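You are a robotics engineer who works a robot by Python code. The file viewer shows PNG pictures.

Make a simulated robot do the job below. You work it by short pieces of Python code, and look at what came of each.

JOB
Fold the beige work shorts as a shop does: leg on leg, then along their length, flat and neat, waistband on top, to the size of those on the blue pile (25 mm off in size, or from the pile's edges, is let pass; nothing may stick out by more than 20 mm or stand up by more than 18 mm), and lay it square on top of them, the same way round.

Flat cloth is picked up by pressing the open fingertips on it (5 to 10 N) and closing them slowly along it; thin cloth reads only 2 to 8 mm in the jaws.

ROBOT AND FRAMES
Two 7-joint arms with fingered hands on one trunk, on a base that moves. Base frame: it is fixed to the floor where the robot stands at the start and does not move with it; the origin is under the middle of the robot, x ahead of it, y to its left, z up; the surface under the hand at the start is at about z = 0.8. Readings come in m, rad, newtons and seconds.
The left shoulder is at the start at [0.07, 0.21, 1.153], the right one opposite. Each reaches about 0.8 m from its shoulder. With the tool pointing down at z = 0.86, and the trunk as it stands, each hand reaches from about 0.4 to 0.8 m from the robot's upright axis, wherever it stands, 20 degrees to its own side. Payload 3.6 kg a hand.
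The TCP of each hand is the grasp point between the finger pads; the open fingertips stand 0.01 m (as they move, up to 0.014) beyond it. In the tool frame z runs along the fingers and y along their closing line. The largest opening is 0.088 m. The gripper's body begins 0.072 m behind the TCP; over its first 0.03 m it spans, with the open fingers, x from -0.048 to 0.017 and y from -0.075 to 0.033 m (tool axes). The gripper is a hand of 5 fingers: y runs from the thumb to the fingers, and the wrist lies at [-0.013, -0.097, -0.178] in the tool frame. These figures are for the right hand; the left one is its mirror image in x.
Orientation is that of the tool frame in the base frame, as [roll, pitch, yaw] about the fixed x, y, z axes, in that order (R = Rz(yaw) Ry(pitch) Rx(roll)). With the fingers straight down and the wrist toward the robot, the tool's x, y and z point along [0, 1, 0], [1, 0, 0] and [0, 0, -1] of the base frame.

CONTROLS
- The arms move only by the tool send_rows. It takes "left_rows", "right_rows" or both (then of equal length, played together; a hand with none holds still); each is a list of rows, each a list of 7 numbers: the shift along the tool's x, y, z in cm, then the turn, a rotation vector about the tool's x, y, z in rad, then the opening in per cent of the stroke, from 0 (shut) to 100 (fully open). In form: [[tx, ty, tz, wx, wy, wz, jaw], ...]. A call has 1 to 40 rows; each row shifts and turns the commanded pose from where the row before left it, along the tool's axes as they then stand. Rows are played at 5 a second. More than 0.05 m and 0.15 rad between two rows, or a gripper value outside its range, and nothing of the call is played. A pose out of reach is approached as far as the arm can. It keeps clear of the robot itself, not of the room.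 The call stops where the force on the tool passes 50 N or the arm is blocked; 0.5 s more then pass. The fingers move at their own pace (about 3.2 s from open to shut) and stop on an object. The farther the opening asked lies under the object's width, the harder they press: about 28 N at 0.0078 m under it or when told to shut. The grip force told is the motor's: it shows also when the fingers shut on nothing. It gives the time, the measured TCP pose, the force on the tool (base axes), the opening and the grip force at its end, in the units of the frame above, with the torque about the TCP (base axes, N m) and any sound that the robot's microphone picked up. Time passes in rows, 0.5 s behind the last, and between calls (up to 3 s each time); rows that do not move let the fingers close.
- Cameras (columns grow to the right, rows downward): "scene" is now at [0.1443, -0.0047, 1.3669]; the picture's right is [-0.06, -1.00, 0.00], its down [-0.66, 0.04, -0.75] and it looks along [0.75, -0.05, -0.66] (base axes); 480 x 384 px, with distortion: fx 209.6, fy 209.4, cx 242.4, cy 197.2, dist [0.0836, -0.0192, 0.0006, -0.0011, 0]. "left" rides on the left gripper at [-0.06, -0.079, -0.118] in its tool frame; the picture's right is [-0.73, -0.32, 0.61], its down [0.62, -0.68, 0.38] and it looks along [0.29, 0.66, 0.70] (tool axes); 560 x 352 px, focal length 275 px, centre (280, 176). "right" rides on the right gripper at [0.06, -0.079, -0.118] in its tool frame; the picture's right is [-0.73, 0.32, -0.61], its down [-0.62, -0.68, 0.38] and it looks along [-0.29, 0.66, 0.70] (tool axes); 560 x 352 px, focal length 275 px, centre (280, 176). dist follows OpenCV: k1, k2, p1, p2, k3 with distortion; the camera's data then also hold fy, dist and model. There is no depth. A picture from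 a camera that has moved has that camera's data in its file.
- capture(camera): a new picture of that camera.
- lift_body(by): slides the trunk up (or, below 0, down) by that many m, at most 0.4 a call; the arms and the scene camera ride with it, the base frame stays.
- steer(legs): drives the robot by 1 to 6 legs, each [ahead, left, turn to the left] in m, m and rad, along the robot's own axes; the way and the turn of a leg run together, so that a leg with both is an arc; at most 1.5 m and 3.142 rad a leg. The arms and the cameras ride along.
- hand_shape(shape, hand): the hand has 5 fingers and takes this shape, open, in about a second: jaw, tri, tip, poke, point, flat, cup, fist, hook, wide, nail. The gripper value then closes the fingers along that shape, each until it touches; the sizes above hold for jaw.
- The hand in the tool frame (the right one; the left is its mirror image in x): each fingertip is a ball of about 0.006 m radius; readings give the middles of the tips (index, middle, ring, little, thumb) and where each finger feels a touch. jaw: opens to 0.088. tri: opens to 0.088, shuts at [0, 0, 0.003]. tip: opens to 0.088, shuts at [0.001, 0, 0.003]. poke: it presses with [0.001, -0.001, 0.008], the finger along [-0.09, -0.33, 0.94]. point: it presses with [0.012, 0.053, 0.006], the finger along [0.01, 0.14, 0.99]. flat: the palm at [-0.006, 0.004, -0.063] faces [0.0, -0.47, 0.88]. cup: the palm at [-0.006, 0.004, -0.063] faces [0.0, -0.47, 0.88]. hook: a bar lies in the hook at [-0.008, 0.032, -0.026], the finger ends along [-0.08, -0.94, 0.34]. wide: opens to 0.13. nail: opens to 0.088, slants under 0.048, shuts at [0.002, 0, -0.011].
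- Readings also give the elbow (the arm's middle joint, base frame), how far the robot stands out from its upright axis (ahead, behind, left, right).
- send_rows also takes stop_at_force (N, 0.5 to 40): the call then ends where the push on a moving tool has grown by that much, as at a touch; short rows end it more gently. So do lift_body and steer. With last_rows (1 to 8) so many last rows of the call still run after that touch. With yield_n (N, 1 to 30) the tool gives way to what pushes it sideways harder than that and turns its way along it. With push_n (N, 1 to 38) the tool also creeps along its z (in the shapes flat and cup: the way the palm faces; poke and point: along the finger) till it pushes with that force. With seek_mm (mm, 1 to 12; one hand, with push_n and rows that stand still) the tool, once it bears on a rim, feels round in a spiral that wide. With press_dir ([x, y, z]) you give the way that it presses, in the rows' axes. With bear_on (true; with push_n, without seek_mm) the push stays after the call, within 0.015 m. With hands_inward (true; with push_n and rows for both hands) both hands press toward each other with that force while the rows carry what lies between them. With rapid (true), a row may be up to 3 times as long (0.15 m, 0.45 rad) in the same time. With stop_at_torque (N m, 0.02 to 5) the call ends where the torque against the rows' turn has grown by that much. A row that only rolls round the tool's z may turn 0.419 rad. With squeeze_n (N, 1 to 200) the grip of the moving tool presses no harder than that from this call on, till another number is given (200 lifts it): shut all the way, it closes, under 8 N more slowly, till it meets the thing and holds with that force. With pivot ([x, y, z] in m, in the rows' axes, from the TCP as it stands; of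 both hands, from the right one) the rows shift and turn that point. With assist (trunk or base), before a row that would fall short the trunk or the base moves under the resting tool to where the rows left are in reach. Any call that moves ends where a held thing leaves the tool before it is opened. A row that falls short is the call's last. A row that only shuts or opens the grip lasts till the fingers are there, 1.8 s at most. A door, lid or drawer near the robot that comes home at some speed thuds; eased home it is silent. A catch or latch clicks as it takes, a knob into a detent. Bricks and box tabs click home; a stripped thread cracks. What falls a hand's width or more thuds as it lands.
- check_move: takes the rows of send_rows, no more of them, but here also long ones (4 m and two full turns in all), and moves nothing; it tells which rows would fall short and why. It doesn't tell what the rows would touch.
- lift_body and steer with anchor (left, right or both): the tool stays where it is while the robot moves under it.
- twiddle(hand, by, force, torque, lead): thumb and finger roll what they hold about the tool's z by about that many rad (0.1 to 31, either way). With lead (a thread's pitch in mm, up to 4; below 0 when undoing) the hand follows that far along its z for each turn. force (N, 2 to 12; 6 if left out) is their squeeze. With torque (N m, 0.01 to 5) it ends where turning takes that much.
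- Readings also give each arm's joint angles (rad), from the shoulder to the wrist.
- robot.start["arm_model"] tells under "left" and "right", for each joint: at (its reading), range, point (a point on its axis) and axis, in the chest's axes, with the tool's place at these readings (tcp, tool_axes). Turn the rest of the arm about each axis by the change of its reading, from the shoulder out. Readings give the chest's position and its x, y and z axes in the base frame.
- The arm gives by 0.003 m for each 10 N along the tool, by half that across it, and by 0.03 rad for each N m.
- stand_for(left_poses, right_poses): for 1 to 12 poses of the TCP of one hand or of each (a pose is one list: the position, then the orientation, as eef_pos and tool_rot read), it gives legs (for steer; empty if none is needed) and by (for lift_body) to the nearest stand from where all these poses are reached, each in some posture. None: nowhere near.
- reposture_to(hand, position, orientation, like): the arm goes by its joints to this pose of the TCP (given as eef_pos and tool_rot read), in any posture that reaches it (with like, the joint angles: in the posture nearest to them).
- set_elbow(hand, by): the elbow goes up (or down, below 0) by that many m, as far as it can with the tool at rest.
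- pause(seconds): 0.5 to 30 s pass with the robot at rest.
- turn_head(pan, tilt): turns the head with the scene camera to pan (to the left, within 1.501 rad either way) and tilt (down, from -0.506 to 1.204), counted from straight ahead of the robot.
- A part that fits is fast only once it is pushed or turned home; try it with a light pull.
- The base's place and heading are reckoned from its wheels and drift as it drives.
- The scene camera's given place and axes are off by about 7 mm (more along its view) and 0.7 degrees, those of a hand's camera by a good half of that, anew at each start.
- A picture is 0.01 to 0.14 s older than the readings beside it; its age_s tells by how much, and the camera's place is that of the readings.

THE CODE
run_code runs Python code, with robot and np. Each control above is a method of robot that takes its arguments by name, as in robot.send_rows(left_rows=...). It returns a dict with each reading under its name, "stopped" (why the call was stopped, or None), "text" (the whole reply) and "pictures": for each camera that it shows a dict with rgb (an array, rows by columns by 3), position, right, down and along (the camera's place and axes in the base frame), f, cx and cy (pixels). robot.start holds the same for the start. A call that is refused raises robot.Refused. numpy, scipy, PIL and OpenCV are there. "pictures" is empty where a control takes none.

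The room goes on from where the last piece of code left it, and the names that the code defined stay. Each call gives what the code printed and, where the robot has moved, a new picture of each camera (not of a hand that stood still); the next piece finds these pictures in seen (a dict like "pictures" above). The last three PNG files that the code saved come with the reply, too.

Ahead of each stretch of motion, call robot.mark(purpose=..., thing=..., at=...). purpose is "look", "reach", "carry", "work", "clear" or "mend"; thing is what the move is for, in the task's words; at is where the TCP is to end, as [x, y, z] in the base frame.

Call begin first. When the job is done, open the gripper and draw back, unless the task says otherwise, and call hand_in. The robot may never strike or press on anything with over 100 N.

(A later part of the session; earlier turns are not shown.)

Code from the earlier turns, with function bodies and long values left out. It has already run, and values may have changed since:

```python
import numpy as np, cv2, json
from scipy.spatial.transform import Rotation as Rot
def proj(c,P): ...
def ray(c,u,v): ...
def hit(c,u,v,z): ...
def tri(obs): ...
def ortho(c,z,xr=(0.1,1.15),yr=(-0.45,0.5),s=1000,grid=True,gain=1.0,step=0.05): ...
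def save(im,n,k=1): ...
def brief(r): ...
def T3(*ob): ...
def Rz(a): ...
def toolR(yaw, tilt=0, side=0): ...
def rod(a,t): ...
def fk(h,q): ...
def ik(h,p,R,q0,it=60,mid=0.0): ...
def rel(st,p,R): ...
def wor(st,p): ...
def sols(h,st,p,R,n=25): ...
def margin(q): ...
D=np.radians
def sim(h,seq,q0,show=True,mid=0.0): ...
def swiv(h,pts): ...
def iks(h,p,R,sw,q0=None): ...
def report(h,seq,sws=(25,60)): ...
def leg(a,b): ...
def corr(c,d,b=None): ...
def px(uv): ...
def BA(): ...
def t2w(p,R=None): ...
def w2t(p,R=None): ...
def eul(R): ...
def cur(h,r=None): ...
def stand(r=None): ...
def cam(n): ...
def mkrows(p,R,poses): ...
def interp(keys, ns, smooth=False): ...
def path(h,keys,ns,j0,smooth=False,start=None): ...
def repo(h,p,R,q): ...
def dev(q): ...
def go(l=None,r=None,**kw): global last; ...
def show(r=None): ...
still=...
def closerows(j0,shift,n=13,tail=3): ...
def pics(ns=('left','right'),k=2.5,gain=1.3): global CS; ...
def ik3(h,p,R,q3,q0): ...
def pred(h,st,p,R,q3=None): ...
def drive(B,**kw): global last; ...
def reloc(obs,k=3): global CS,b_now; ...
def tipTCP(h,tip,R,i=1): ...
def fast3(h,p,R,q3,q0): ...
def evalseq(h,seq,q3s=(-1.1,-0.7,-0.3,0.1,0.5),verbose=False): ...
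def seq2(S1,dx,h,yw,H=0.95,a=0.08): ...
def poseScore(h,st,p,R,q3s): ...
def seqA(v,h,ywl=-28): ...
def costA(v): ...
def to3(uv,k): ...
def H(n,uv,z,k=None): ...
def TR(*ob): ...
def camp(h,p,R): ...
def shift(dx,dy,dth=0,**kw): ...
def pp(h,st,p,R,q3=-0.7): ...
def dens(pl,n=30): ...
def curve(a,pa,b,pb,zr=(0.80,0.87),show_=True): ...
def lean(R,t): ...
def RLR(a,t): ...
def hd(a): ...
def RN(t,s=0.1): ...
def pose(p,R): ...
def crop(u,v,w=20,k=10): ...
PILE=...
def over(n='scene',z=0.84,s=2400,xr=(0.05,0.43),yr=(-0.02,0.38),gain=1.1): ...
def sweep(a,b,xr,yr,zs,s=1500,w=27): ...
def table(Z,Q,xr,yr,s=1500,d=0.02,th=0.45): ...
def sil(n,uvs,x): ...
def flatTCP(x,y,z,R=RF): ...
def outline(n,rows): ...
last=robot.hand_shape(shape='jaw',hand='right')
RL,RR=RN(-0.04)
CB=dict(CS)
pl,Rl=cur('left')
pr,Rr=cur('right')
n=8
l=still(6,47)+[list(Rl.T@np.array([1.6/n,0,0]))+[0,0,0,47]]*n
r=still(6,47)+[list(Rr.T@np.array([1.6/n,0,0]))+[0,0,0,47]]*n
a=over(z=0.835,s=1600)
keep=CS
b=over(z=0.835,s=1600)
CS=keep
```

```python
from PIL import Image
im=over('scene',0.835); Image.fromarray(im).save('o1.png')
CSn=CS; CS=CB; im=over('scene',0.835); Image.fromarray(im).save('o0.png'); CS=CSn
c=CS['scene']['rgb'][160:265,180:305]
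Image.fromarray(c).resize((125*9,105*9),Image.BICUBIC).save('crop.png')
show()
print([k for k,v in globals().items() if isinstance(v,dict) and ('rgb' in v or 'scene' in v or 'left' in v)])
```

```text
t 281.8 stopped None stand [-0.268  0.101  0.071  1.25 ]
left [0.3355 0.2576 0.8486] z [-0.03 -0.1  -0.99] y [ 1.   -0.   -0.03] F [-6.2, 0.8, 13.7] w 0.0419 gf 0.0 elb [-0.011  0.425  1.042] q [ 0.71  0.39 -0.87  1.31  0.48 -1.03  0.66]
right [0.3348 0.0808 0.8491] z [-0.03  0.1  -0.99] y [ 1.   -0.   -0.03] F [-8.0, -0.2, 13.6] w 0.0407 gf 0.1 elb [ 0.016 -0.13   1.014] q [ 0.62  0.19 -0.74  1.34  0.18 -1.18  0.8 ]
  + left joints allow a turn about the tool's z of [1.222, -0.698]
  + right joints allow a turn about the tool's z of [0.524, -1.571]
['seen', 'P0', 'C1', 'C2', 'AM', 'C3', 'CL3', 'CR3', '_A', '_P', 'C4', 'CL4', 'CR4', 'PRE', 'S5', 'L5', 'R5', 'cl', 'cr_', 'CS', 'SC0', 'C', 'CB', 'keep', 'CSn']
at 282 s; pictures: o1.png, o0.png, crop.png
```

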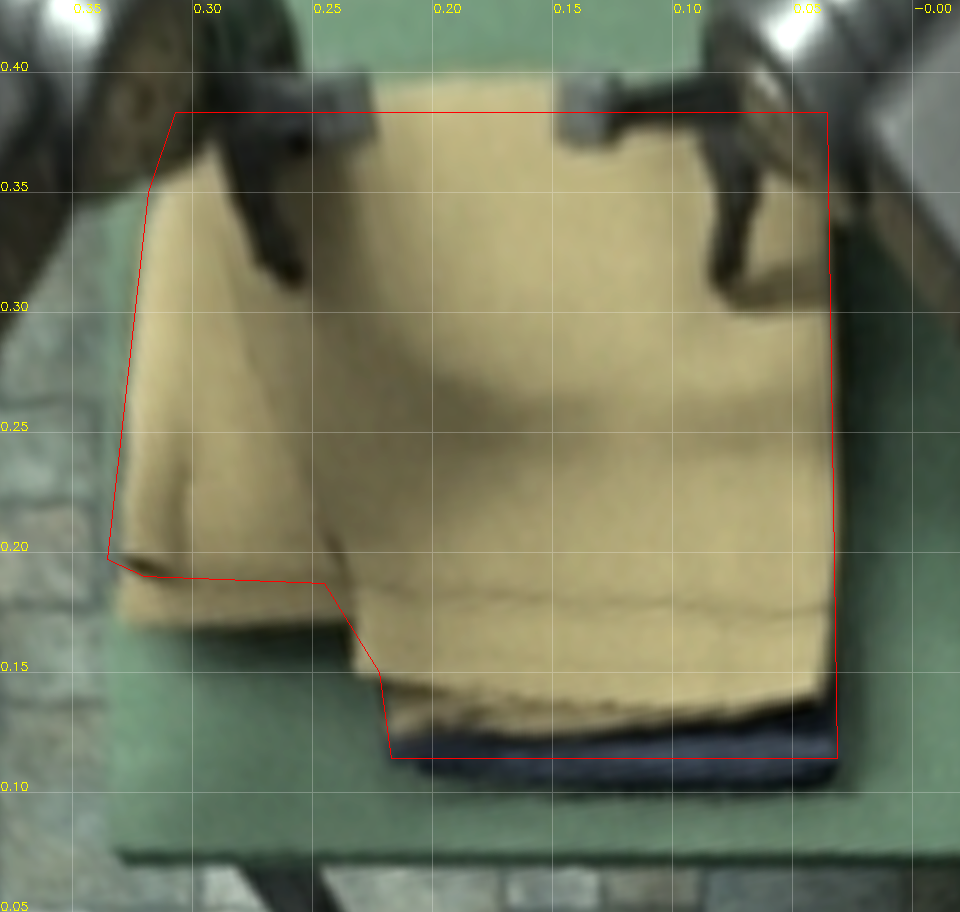

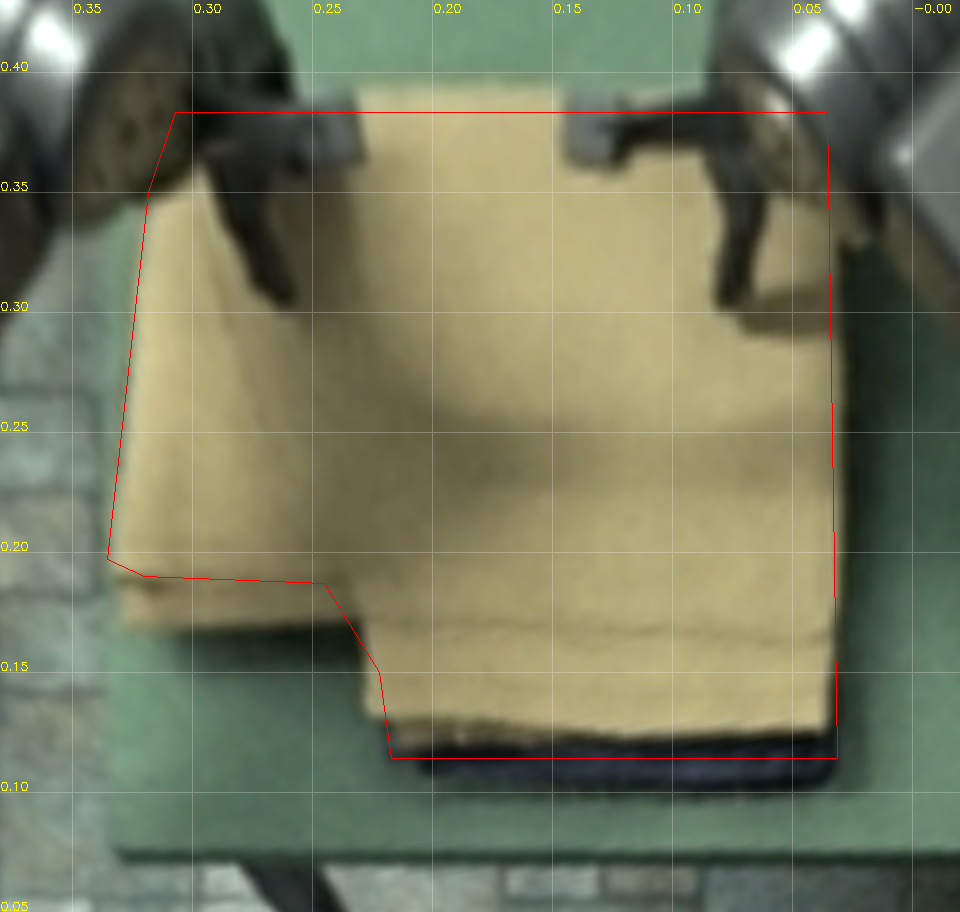

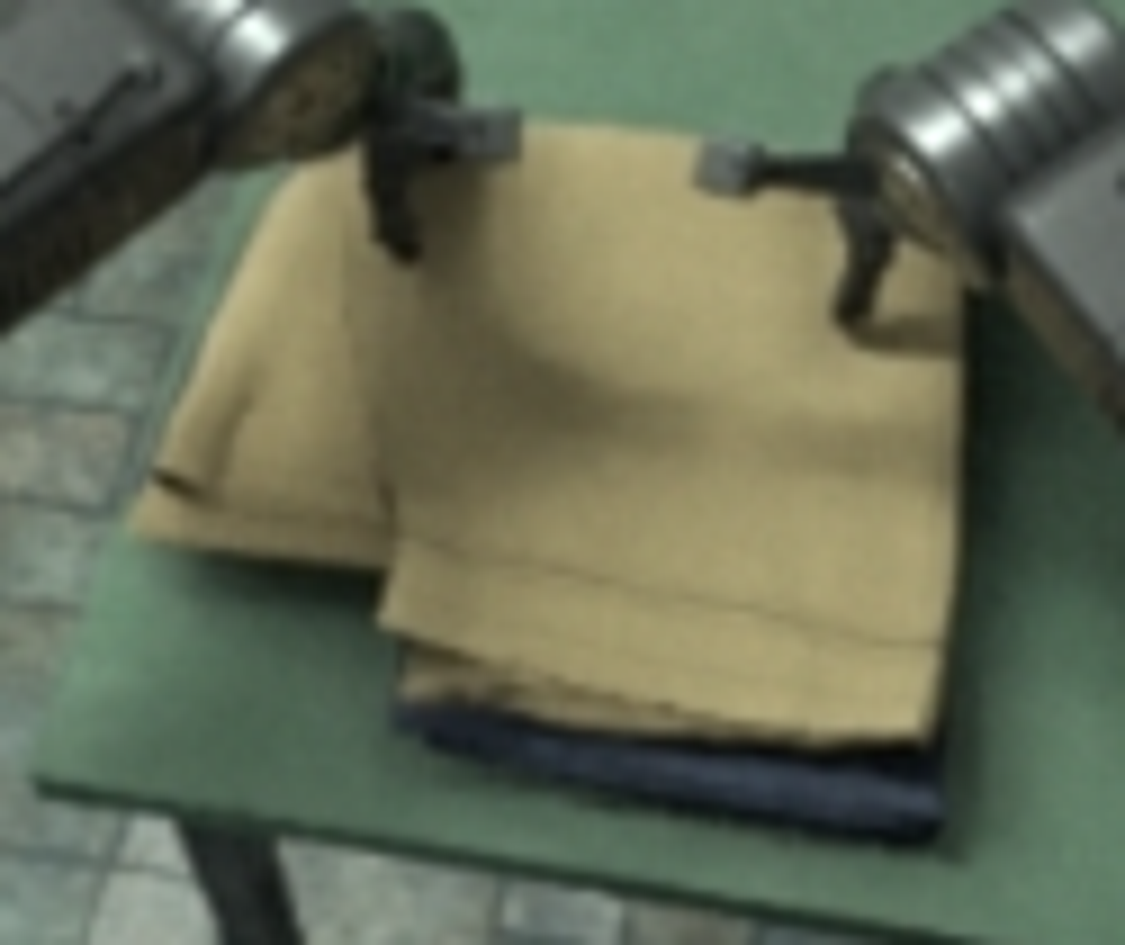

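```python
g=list(globals().items())
for k,v in g[-130:]:
    if callable(v): continue
    try:
        s_=repr(np.round(np.array(v,dtype=float),3).tolist())
    except Exception:
        s_=type(v).__name__
    print(k, s_[:110])
for h in ('left','right'):
    print(h,[j['range'] for j in robot.start['arm_model'][h]['joints']] if 'joints' in robot.start['arm_model'][h] else robot.start['arm_model'][h].keys())
    print(last[h+'_fingertips'])
print(last['text'][-1500:])
```

```text
a [[[112.0, 123.0, 118.0], [115.0, 126.0, 121.0], [118.0, 130.0, 125.0], [124.0, 135.0, 129.0], [127.0, 139.0, 1
RR [[0.0, 0.999, -0.04], [0.995, 0.004, 0.1], [0.1, -0.04, -0.994]]
_ [[0.0, -1.0, -0.001], [0.948, -0.0, 0.317], [-0.271, -0.517, 0.812], [-0.38, -0.718, -0.584], [-0.595, 0.673, 
pl [0.323, 0.259, 0.854]
Rl [[-0.003, 0.999, -0.043], [0.995, -0.001, -0.103], [-0.103, -0.043, -0.994]]
ql [0.659, 0.294, -0.314, 1.422, 0.306, -1.145, 0.19]
rows [[0.0, 0.0, 0.0, -0.025, 0.0, 0.0, 54.0], [0.0, 0.0, 0.0, -0.025, 0.0, 0.0, 54.0], [0.0, 0.0, 0.0, 0.0, 0.0, 0
p0 [0.6, -0.211, 0.207]
res list
x 0.25
y 0.045
z 0.925
tl [0.337, 0.258, 0.836]
yw 12.0
sw -20.0
e 0.0
ex [0.893, 0.285, 1.04]
b [[[240.0, 255.0, 247.0], [246.0, 255.0, 253.0], [250.0, 255.0, 255.0], [254.0, 255.0, 255.0], [255.0, 255.0, 2
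bw [0.105, 0.624, 0.0]
S5 dict
L5 dict
R5 dict
uv [1283.0, 240.0]
cl dict
cr_ dict
GL [0.451, 0.157, 0.819]
GR [0.451, 0.042, 0.819]
RL [[0.0, 0.999, -0.04], [0.995, -0.004, -0.1], [-0.1, -0.04, -0.994]]
l [[0.0, 0.0, 0.0, 0.0, 0.0, 0.0, 47.0], [0.0, 0.0, 0.0, 0.0, 0.0, 0.0, 47.0], [0.0, 0.0, 0.0, 0.0, 0.0, 0.0, 47
r_ dict
ck str
CS dict
zt 0.813
time module
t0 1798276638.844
zc 1.3
S1 [0.478, 0.6, -0.628, 1.2]
bl tuple
br tuple
o tuple
v0 [0.48, 0.6, -0.785, 1.2, 0.4, 0.3]
pR [0.357, 0.002, 0.959]
RRn [[0.72, 0.639, 0.27], [0.694, -0.663, -0.28], [0.0, 0.389, -0.921]]
S1b [0.478, 0.6, -0.628, 1.15]
q3 -0.9
kl list
kr list
ywl -30.0
l2 [[0.41, 0.288, 0.973, 0.036, -0.003, -0.091, 87.714], [0.384, 0.36, 0.96, 0.036, -0.003, -0.091, 81.429], [0.3
r2 [[0.581, 0.269, 1.628, 0.058, 0.016, -0.012, 87.714], [0.551, 0.369, 1.619, 0.058, 0.016, -0.012, 81.429], [0.
S2 [0.228, 0.61, -0.643, 1.199]
E [0.0, 0.035, 0.052, 1.17]
W [[0.105, 0.624, -0.642], [-0.14, 0.61, -0.471], [-0.27, 0.28, -0.087], [-0.22, 0.04, 0.052]]
sd 0.1
inspect module
ims [[[[144.0, 153.0, 142.0], [152.0, 160.0, 150.0], [158.0, 169.0, 156.0], [164.0, 175.0, 162.0], [169.0, 180.0, 
op [[0.0, 0.0, 0.0, 0.0, 0.0, 0.0, 0.0], [0.0, 0.0, 0.0, 0.0, 0.0, 0.0, 0.0], [0.0, 0.0, 0.0, 0.0, 0.0, 0.0, 0.0]
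t 0.2
K [[0.357, 0.848, 0.0], [0.381, 0.848, 45.0], [0.425, 0.849, 45.0]]
ns [3.0, 8.0, 7.0]
tz 1.16
s2 [-0.36, 0.062, 0.053, 1.16]
im [[[240.0, 255.0, 247.0], [245.0, 255.0, 251.0], [248.0, 255.0, 255.0], [250.0, 255.0, 255.0], [253.0, 255.0, 2
pl1 [0.469, 0.192, 0.822]
pr1 [0.465, 0.005, 0.822]
pl2 [0.425, 0.217, 0.818]
pr2 [0.407, -0.016, 0.818]
bx -0.36
SC0 dict
rgb [[[166.0, 180.0, 165.0], [165.0, 180.0, 168.0], [164.0, 179.0, 167.0], [166.0, 180.0, 169.0], [167.0, 180.0, 1
C dict
PILE [[0.383, 0.035], [0.383, 0.307], [0.35, 0.318], [0.197, 0.335], [0.19, 0.32], [0.187, 0.245], [0.15, 0.222], [
zr [0.82, 0.88]
xr [0.1, 0.4]
Z [[0.825, 0.825, 0.825, 0.825, 0.825, 0.825, 0.825, 0.825, 0.825, 0.825, 0.825, 0.825, 0.825, 0.825, 0.825, 0.8
Q [[-1.0, -1.0, -1.0, -1.0, -1.0, -1.0, -1.0, -1.0, -1.0, -1.0, -1.0, -1.0, -1.0, -1.0, -1.0, -1.0, -1.0, -1.0, 
tp [0.151, 0.203, 0.856]
RF [[0.0, 0.976, 0.218], [1.0, 0.0, 0.0], [0.0, 0.218, -0.976]]
Pc [0.0, 0.05, -0.039]
tr [0.337, 0.08, 0.836]
CB dict
dn [0.0, -0.218, 0.976]
nm str
keep dict
PL [0.2, 0.42, 0.96]
PR [0.3, 0.012, 0.965]
CSn dict
left dict_keys(['at', 'range', 'point', 'axis', 'slides', 'tcp', 'tool_axes'])
[[-0.0055, 0.0279, 0.003], [0.0096, 0.0251, 0.0035], [0.0236, 0.027, 0.0001], [0.0361, 0.0296, -0.0102], [0.0005, -0.028, 0.0032]]
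right dict_keys(['at', 'range', 'point', 'axis', 'slides', 'tcp', 'tool_axes'])
[[0.0044, 0.0268, 0.003], [-0.009, 0.0263, 0.003], [-0.0232, 0.0271, 0.0001], [-0.0362, 0.0289, -0.0096], [-0.0004, -0.0259, 0.0025]]
time: 281.8
left_eef_pos: [0.3274, 0.2441, 0.8486]
left_tool_rot: [-3.108, 0.101, 1.544]
left_ft_force: [-6.2, 0.8, 13.7]
left_wrist_torque: [-0.01, -0.13, -0.04]
left_gripper_width: 0.0419
left_finger_force: 0.0
left_shape: jaw
left_fingertips: [[-0.0055, 0.0279, 0.003], [0.0096, 0.0251, 0.0035], [0.0236, 0.027, 0.0001], [0.0361, 0.0296, -0.0102], [0.0005, -0.028, 0.0032]]
left_joint angles: [0.714, 0.386, -0.867, 1.309, 0.478, -1.03, 0.663]
left_elbow: [-0.014, 0.421, 1.042]
right_eef_pos: [0.3218, 0.0674, 0.8491]
right_tool_rot: [-3.113, -0.101, 1.537]
right_ft_force: [-8.0, -0.2, 13.6]
right_wrist_torque: [-0.02, -0.26, -0.01]
right_gripper_width: 0.0407
right_finger_force: 0.1
right_shape: jaw
right_fingertips: [[0.0044, 0.0268, 0.003], [-0.009, 0.0263, 0.003], [-0.0232, 0.0271, 0.0001], [-0.0362, 0.0289, -0.0096], [-0.0004, -0.0259, 0.0025]]
right_joint angles: [0.616, 0.194, -0.738, 1.335, 0.182, -1.18, 0.803]
right_elbow: [-0.003, -0.134, 1.014]
left joints allow a turn about the tool's z of: [1.222, -0.698]
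right joints allow a turn about the tool's z of: [0.524, -1.571]
trunk travel left (down, up): [-0.786, 0.154]
robot x, y, heading: [-0.2766, 0.1074, 0.043]
stands out: [0.67, 0.27, 0.38, 0.32]
chest position: [-0.2806, 0.1048, 1.2503]
chest axes: [[0.9991, 0.0422, 0.0033], [-0.0422, 0.9991, -0.0004], [-0.0033, 0.0003, 1.0]]
head pan, tilt: [0.099, 0.949]
at 282 s; pictures: none, as the robot has not moved
```

```python
print(robot.start['arm_model']['right']['range'])
pl,Rl=cur('left'); pr,Rr=cur('right')
robot.mark(purpose='mend',thing='beige work shorts',at=list(w2t(pl+[-0.015,0,0])))
def xr_(R,dx,n,j): 
    v=R.T@np.array([dx,0,0])*100/n
    return [[*v,0,0,0,j]]*n
go(xr_(Rl,-0.018,8,47),xr_(Rr,-0.018,8,47),push_n=14)
show()
pics([])
Image.fromarray(over('scene',0.835)).save('o1.png')
c=CS['scene']['rgb'][160:265,180:305]
Image.fromarray(c).resize((125*9,105*9),Image.BICUBIC).save('crop.png')
```

```text
[[-1.15192, 2.96706], [-0.40143, 2.56563], [-2.56563, 2.56563], [0.03491, 2.51327], [-2.86234, 2.86234], [-1.41372, 1.41372], [-3.00197, 3.00197]]
t 284.3 stopped None stand [-0.263  0.101  0.071  1.25 ]
left [0.3238 0.2572 0.849 ] z [-0.02 -0.1  -0.99] y [ 1.   -0.   -0.02] F [3.6, 0.5, 13.4] w 0.0416 gf 9.4 elb [-0.023  0.436  1.036] q [ 0.67  0.42 -0.86  1.41  0.45 -1.06  0.7 ]
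right [0.3239 0.0802 0.8491] z [-0.02  0.1  -0.99] y [ 1.   -0.   -0.02] F [6.2, -0.5, 12.4] w 0.0346 gf 1.9 elb [ 0.006 -0.138  1.007] q [ 0.57  0.22 -0.74  1.42  0.16 -1.21  0.82]
  + left joints allow a turn about the tool's z of [1.396, -1.571]
  + right joints allow a turn about the tool's z of [0.349, -1.745]
at 285 s; pictures: scene, right, left, o1.png, crop.png
```

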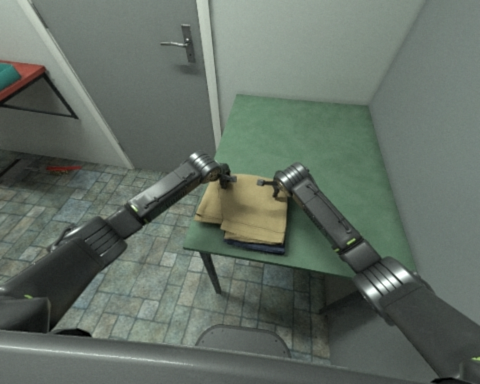

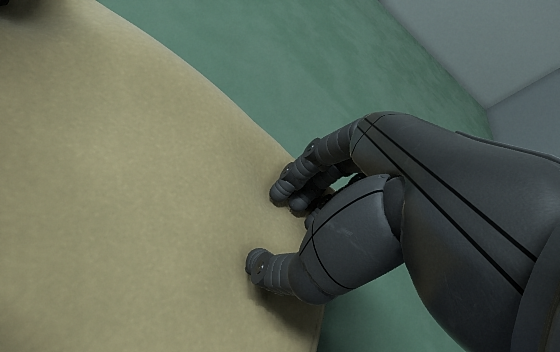

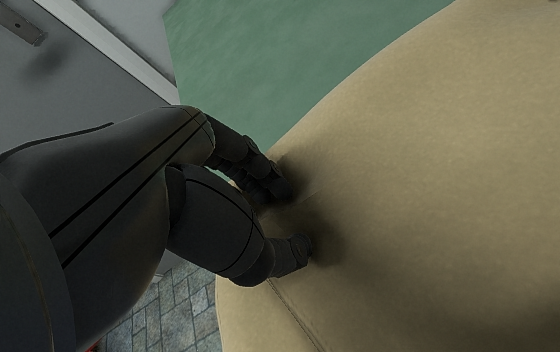

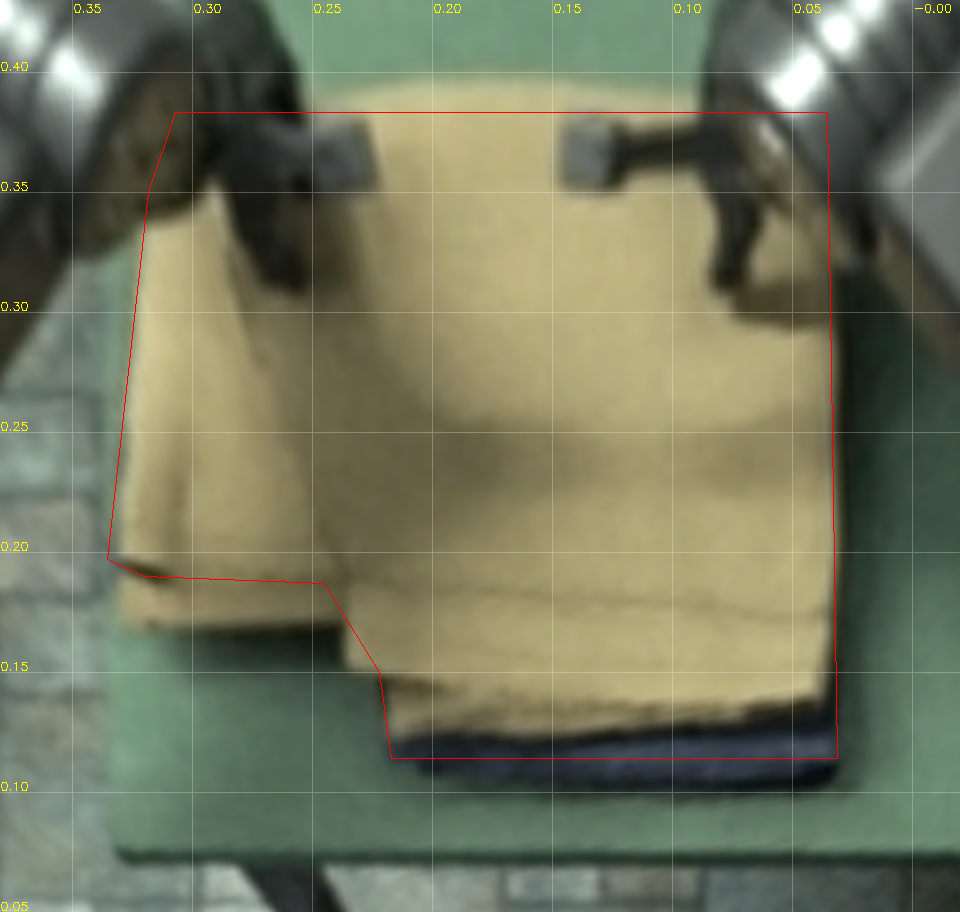

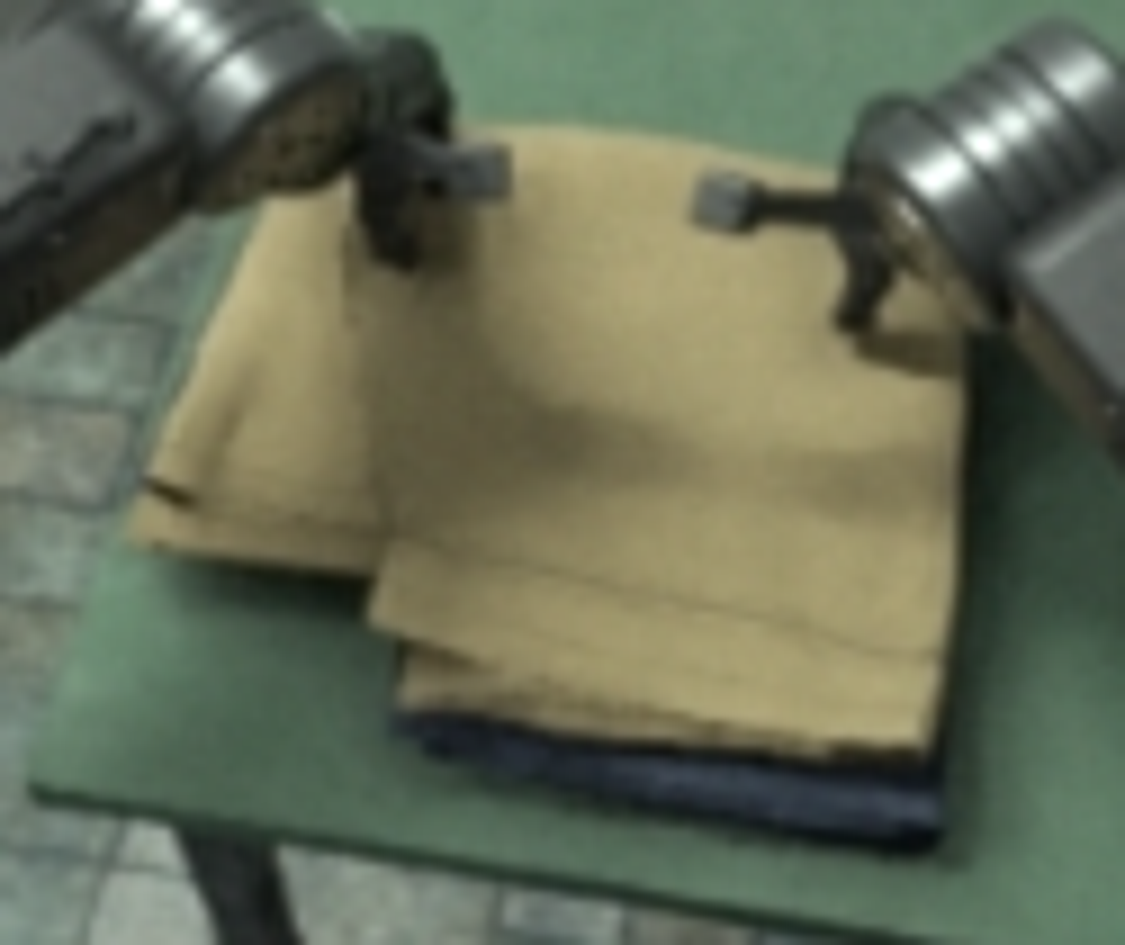

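```python
RL,RR=RN(-0.13)
pl,Rl=cur('left'); pr,Rr=cur('right')
PL=np.array([0.366,0.250,0.885]); PR=np.array([0.366,0.083,0.885])
l=path('left',[(pl+[0.002,0,0.024],Rl,47),(PL,RL,62)],[3,4],47)
r_=path('right',[(pr+[0.002,0,0.024],Rr,47),(PR,RR,62)],[3,4],47)
print(robot.check_move(left_rows=l,right_rows=r_)['text'][:300])
robot.mark(purpose='reach',thing='fold of the beige work shorts',at=list(w2t(PL)))
go(l,r_)
show()
pics(['left','right'])
Image.fromarray(over('scene',0.84)).save('o1.png')
```

```text
every row is in reach
left fingertips at the last pose, as now bent (base frame): [[0.377, 0.23, 0.871], [0.384, 0.244, 0.869], [0.377, 0.258, 0.872], [0.378, 0.272, 0.88], [0.338, 0.237, 0.878]]
right fingertips at the last pose, as now bent (base frame): [[0.374, 0.074, 0.871], [0.378, 0.06, 0.869
t 288.3 stopped None stand [-0.26   0.102  0.071  1.25 ]
left [0.3643 0.2505 0.8774] z [-0.14 -0.1  -0.98] y [ 0.99 -0.01 -0.14] F [0.0, 0.5, -0.1] w 0.0533 gf 0.1 elb [0.024 0.402 1.069] q [ 0.86  0.3  -0.85  1.15  0.6  -1.15  0.56]
right [0.3641 0.0827 0.8774] z [-0.15  0.1  -0.98] y [ 0.99  0.02 -0.15] F [-0.1, -1.8, -1.3] w 0.0542 gf 0.2 elb [ 0.058 -0.125  1.056] q [ 0.82  0.2  -0.82  1.19  0.42 -1.25  0.76]
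  + left joints allow a turn about the tool's z of [1.047, -1.222]
  + right joints allow a turn about the tool's z of [0.349, -1.222]
at 288 s; pictures: scene, right, left, left.png, right.png, o1.png
```

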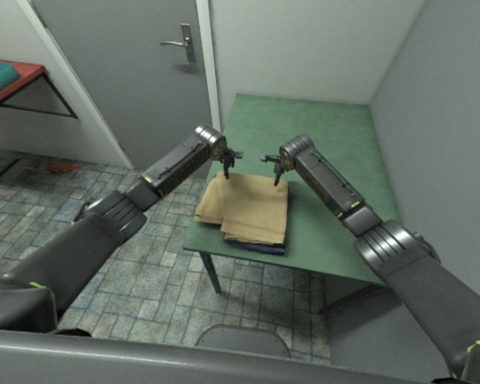

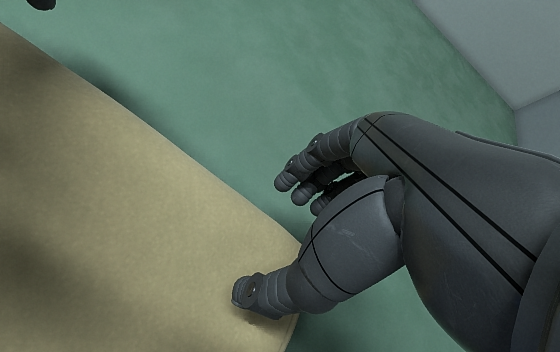

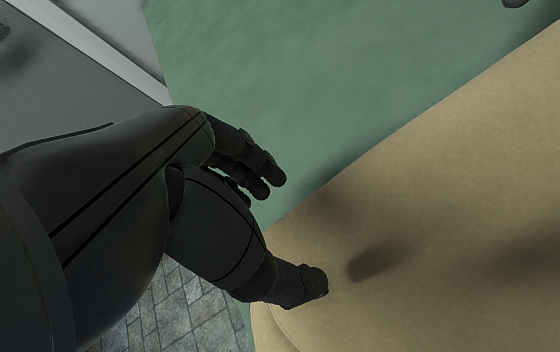

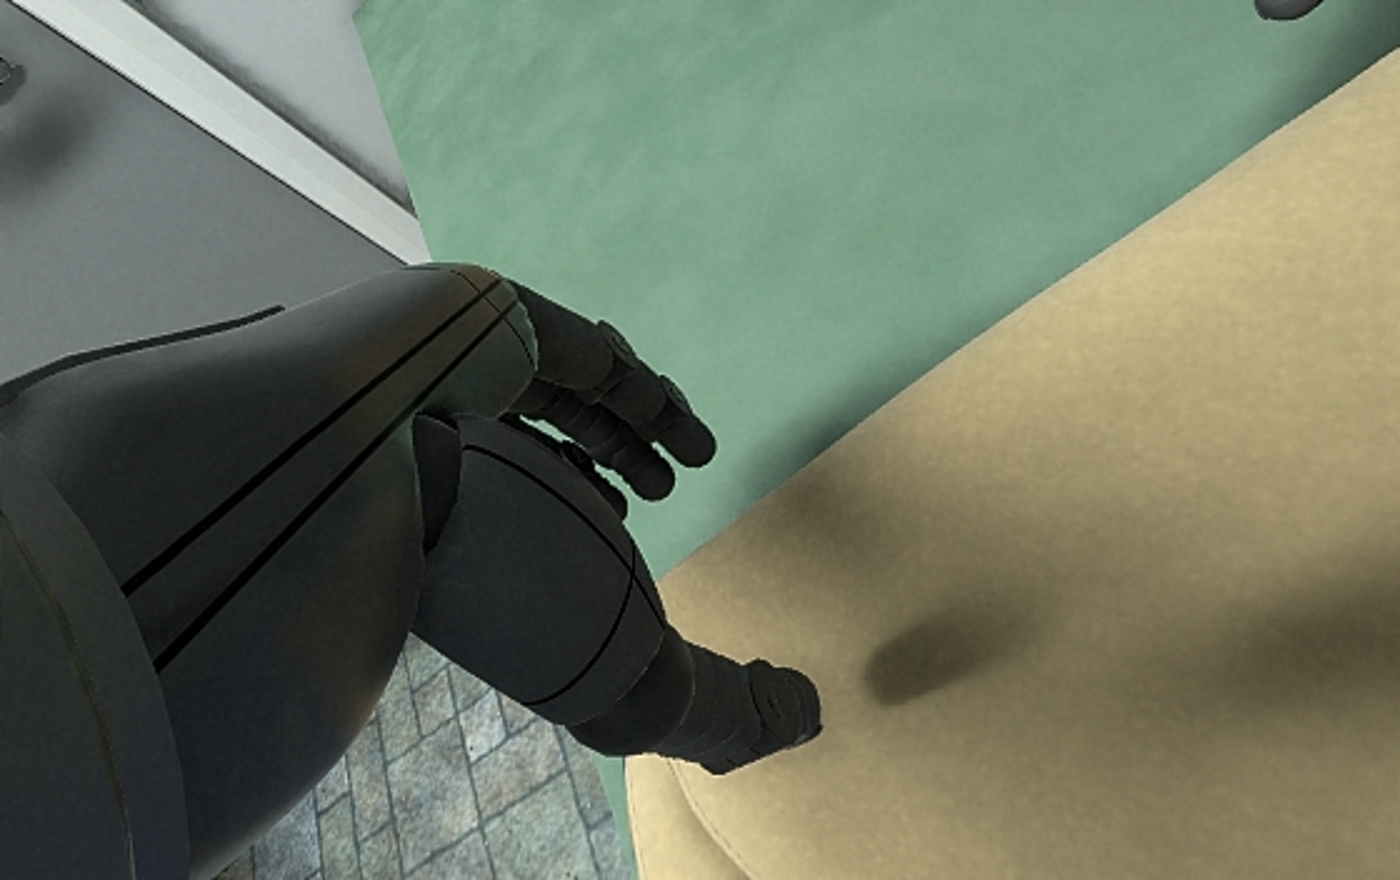

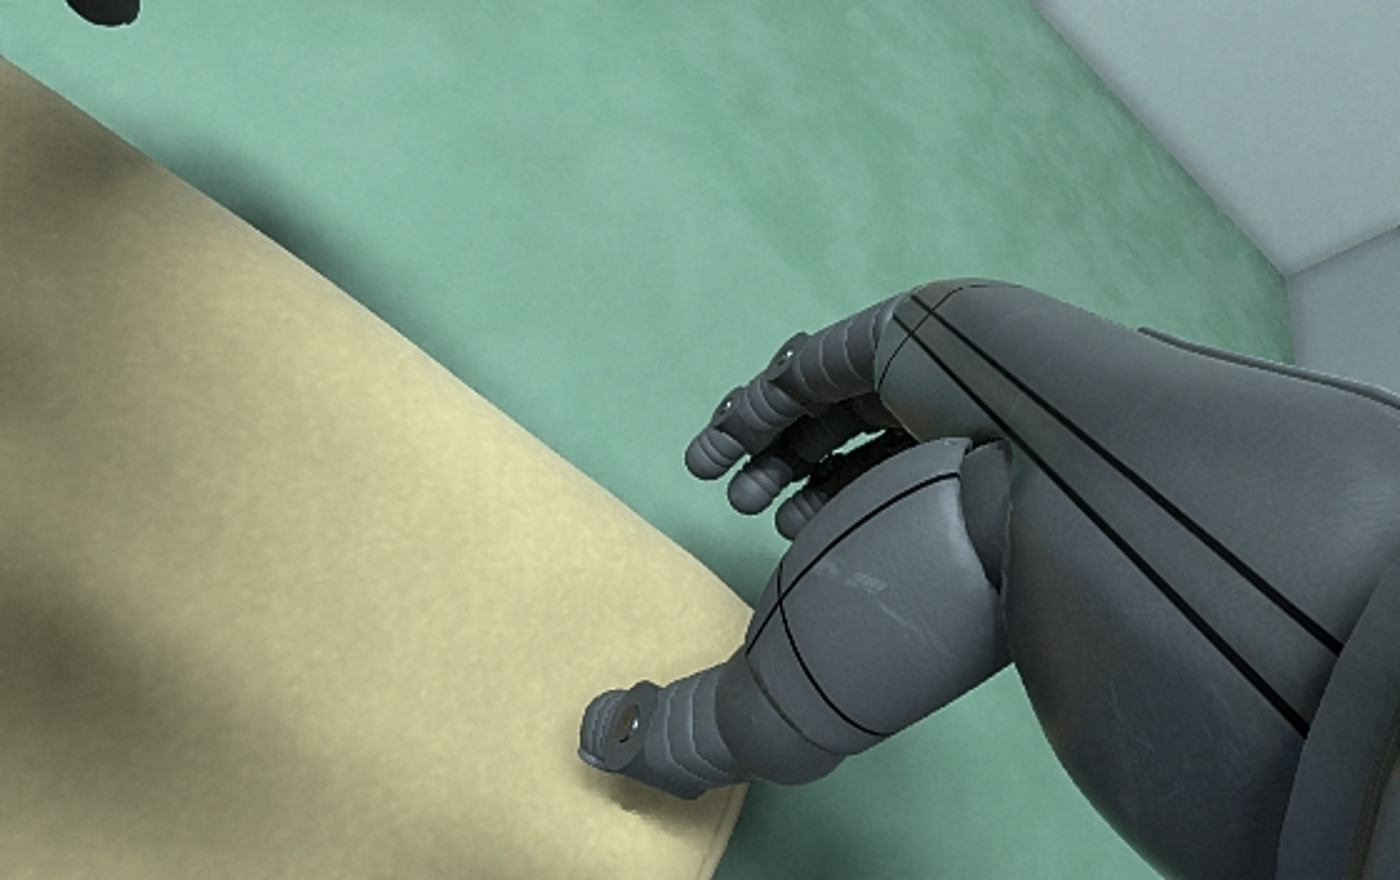

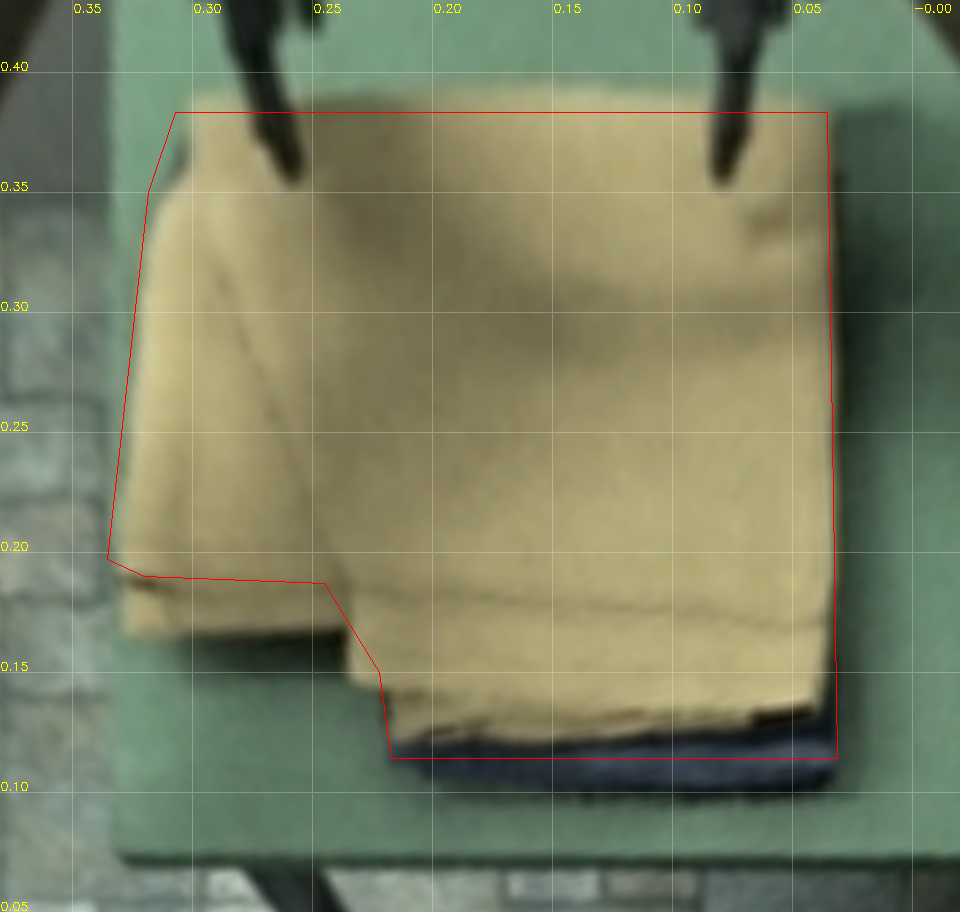

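```python
for n,pts in (('left',[(700,548),(800,470),(950,354),(1100,250),(1300,113)]),('right',[(730,588),(650,523),(500,410),(350,296),(150,157),(20,68)])):
    print(n, np.round(CS[n]['position'],3) if 'position' in CS[n] else CS[n].keys())
    for uv in pts:
        print([np.round(H(n,uv,z)[:2],3).tolist() for z in (0.845,0.855,0.865)])
for h in ('left','right'):
    p,R=cur(h); print(h,np.round([p+R@np.array(t) for t in last[h+'_fingertips']],3).tolist())
CP=CS
```

```text
left [0.301 0.206 1.009]
[[0.384, 0.264], [0.379, 0.26], [0.374, 0.257]]
[[0.385, 0.229], [0.38, 0.227], [0.375, 0.226]]
[[0.387, 0.181], [0.382, 0.182], [0.377, 0.184]]
[[0.386, 0.139], [0.381, 0.143], [0.376, 0.147]]
[[0.384, 0.09], [0.379, 0.097], [0.374, 0.105]]
right [0.304 0.13  1.01 ]
[[0.382, 0.058], [0.377, 0.062], [0.373, 0.066]]
[[0.384, 0.087], [0.379, 0.09], [0.374, 0.092]]
[[0.385, 0.136], [0.38, 0.136], [0.375, 0.136]]
[[0.386, 0.181], [0.381, 0.178], [0.376, 0.175]]
[[0.385, 0.231], [0.38, 0.225], [0.375, 0.219]]
[[0.384, 0.26], [0.379, 0.252], [0.374, 0.245]]
left [[0.396, 0.246, 0.87], [0.396, 0.259, 0.869], [0.397, 0.272, 0.871], [0.401, 0.287, 0.879], [0.33, 0.251, 0.881]]
right [[0.396, 0.088, 0.87], [0.396, 0.075, 0.869], [0.398, 0.06, 0.87], [0.4, 0.046, 0.879], [0.33, 0.083, 0.88]]
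at 288 s; pictures: none, as the robot has not moved
```

```python
pl,Rl=cur('left'); pr,Rr=cur('right')
PL=np.array([0.3665,0.2505,0.850]); PR=np.array([0.3665,0.083,0.850])
robot.mark(purpose='reach',thing='fold of the beige work shorts',at=list(w2t(PL)))
go(path('left',[(PL,Rl,58)],[4],62),path('right',[(PR,Rr,58)],[4],62))
go(still(7,58),still(7,58),push_n=8)
show()
for h in ('left','right'):
    p,R=cur(h); print(h,np.round([p+R@np.array(t) for t in last[h+'_fingertips']],3).tolist())
pics(['left','right'])
```

```text
t 291.7 stopped None stand [-0.262  0.101  0.071  1.25 ]
left [0.3653 0.2497 0.8432] z [-0.15 -0.1  -0.98] y [ 0.99 -0.01 -0.15] F [2.4, 1.3, 8.1] w 0.0526 gf 0.0 elb [0.023 0.39  1.062] q [ 0.84  0.26 -0.86  1.03  0.59 -1.06  0.52]
right [0.3657 0.0842 0.8424] z [-0.15  0.1  -0.98] y [ 0.99  0.02 -0.15] F [2.3, -2.6, 6.9] w 0.0493 gf 0.2 elb [ 0.056 -0.116  1.054] q [ 0.81  0.17 -0.87  1.06  0.42 -1.14  0.76]
  + left_mean force [1.4, 0.84, 5.09]
  + right_mean force [1.97, -1.79, 4.92]
  + left joints allow a turn about the tool's z of [0.873, -1.047]
  + right joints allow a turn about the tool's z of [0.873, -1.047]
left [[0.395, 0.243, 0.836], [0.396, 0.258, 0.834], [0.397, 0.272, 0.837], [0.399, 0.286, 0.845], [0.333, 0.249, 0.845]]
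right [[0.396, 0.09, 0.836], [0.396, 0.076, 0.834], [0.397, 0.062, 0.835], [0.401, 0.048, 0.843], [0.333, 0.084, 0.846]]
at 292 s; pictures: scene, right, left, left.png, right.png
```

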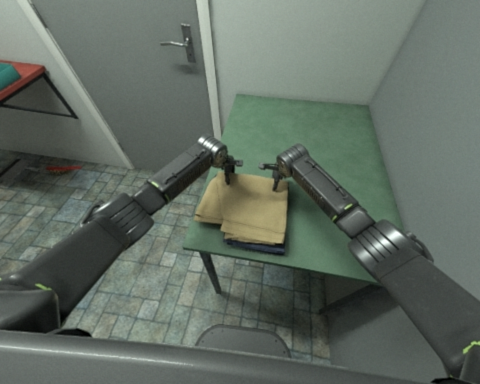

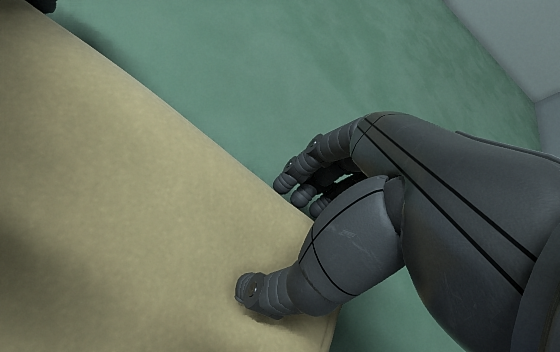

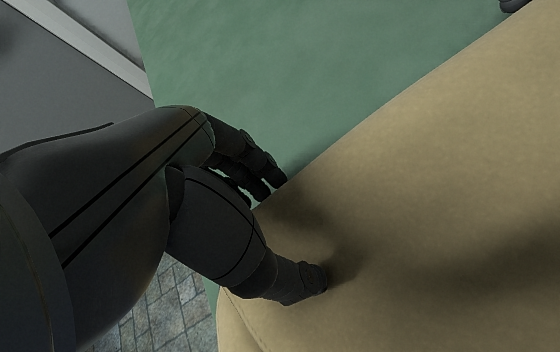

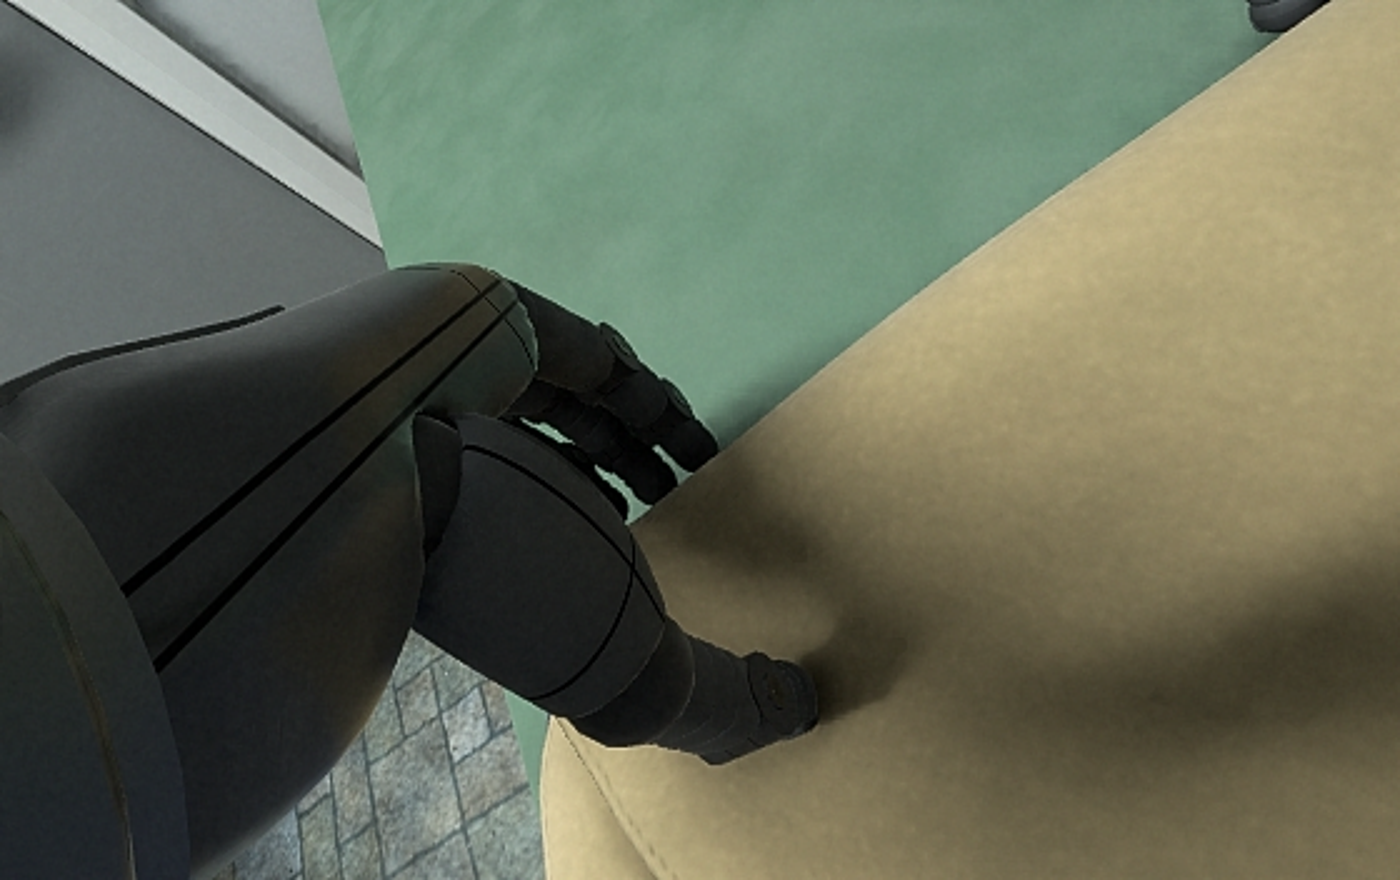

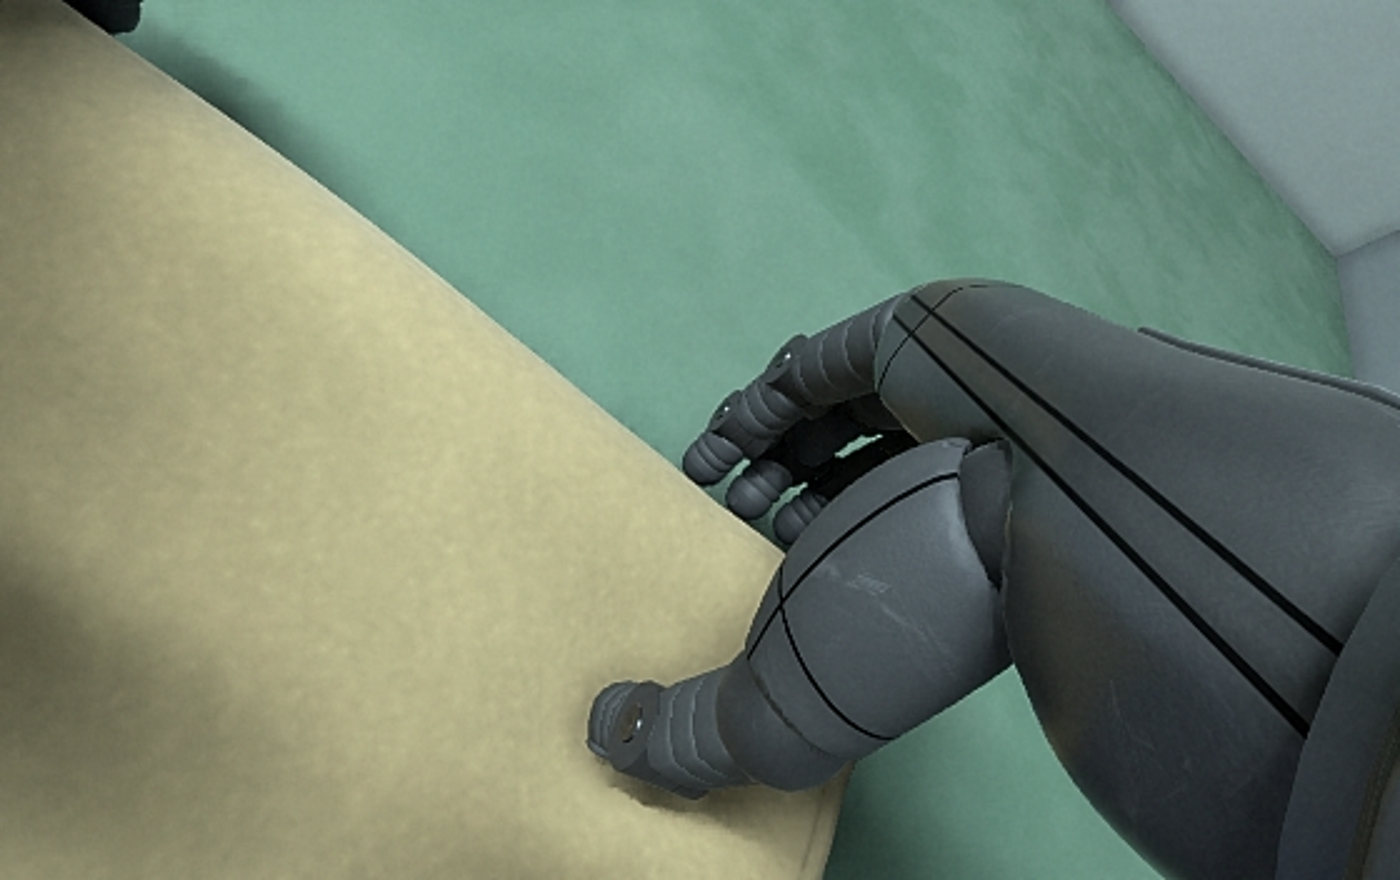

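```python
def scoop(h):
    p,R=cur(h); w0=0.088*0.58
    T=p+R@np.array([0,-(w0/2+0.007),0.003])
    bump=[0.6,1,1,1,0.7,0.35,0,-0.2,-0.3,-0.3,-0.3,-0.3,-0.3]
    poses=[]
    for i,bq in enumerate(bump):
        j=58*(1-(i+1)/13); w=max(0.013,0.088*j/100)
        Rn=Rot.from_euler('y',-0.04*bq).as_matrix()@R
        poses.append((T-Rn@np.array([0,-(w/2+0.007),0.003]),Rn,max(j,0)))
    return mkrows(p,R,poses)+[[0,0,0,0,0,0,0]]*3, poses
l,ql_=scoop('left'); r_,qr_=scoop('right')
for p,R,j in ql_: print(np.round(p,4),np.round(R[:,2],3),round(j),np.round(p+R@np.array([0.009,max(0.013,0.088*j/100)/2+0.006,0.003]),4))
print(np.round(l[:3],3))
```

```text
[0.3634 0.2497 0.8442] [-0.126 -0.097 -0.987] 54 [0.3923 0.2581 0.8367]
[0.3614 0.2498 0.8449] [-0.11  -0.097 -0.989] 49 [0.3885 0.2581 0.8381]
[0.3595 0.2498 0.8452] [-0.11  -0.097 -0.989] 45 [0.3846 0.2582 0.8385]
[0.3575 0.2498 0.8454] [-0.11  -0.097 -0.989] 40 [0.3807 0.2582 0.8389]
[0.3556 0.2498 0.8453] [-0.122 -0.097 -0.988] 36 [0.3768 0.2583 0.8388]
[0.3536 0.2499 0.8453] [-0.136 -0.097 -0.986] 31 [0.3728 0.2583 0.8387]
[0.3517 0.2499 0.8453] [-0.15  -0.097 -0.984] 27 [0.3688 0.2583 0.8388]
[0.3498 0.2499 0.8454] [-0.158 -0.097 -0.983] 22 [0.3649 0.2584 0.8391]
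[0.3478 0.2499 0.8457] [-0.162 -0.097 -0.982] 18 [0.361  0.2584 0.8396]
[0.3465 0.2499 0.8459] [-0.162 -0.097 -0.982] 13 [0.3583 0.2585 0.84  ]
[0.3465 0.2499 0.8459] [-0.162 -0.097 -0.982] 9 [0.3583 0.2585 0.84  ]
[0.3465 0.2499 0.8459] [-0.162 -0.097 -0.982] 4 [0.3583 0.2585 0.84  ]
[0.3465 0.2499 0.8459] [-0.162 -0.097 -0.982] 0 [0.3583 0.2585 0.84  ]
[[-0.007 -0.204 -0.073 -0.024  0.     0.002 53.538]
 [-0.005 -0.201 -0.045 -0.016  0.     0.002 49.077]
 [ 0.    -0.196  0.     0.     0.     0.    44.615]]
at 292 s; pictures: none, as the robot has not moved
```

```python
robot.mark(purpose='reach',thing='fold of the beige work shorts',at=list(w2t(ql_[-1][0])))
go(l,r_,push_n=8)
show()
for h in ('left','right'):
    p,R=cur(h); print(h,np.round([p+R@np.array(t) for t in last[h+'_fingertips']],3).tolist())
pics(['left','right'])
Image.fromarray(over('scene',0.835)).save('o1.png')
```

```text
t 295.5 stopped None stand [-0.262  0.101  0.071  1.25 ]
left [0.3469 0.2493 0.844 ] z [-0.15 -0.1  -0.98] y [ 0.99 -0.02 -0.15] F [2.7, 0.0, 7.1] w 0.0142 gf 28.2 elb [0.011 0.402 1.053] q [ 0.79  0.3  -0.86  1.15  0.57 -1.1   0.56]
right [0.3474 0.084  0.8448] z [-0.15  0.1  -0.98] y [ 0.99  0.02 -0.15] F [3.6, -2.2, 7.9] w 0.0086 gf 28.3 elb [ 0.047 -0.13   1.043] q [ 0.77  0.21 -0.87  1.18  0.4  -1.19  0.8 ]
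  + left_mean force [3.37, -0.12, 7.11]
  + right_mean force [3.82, -1.0, 7.22]
  + left joints allow a turn about the tool's z of [1.047, -0.698]
  + right joints allow a turn about the tool's z of [1.047, -1.222]
left [[0.361, 0.248, 0.839], [0.359, 0.258, 0.839], [0.357, 0.272, 0.839], [0.359, 0.286, 0.849], [0.348, 0.249, 0.846]]
right [[0.36, 0.091, 0.84], [0.358, 0.075, 0.839], [0.356, 0.061, 0.841], [0.356, 0.047, 0.85], [0.345, 0.086, 0.847]]
at 296 s; pictures: scene, right, left, left.png, right.png, o1.png
```

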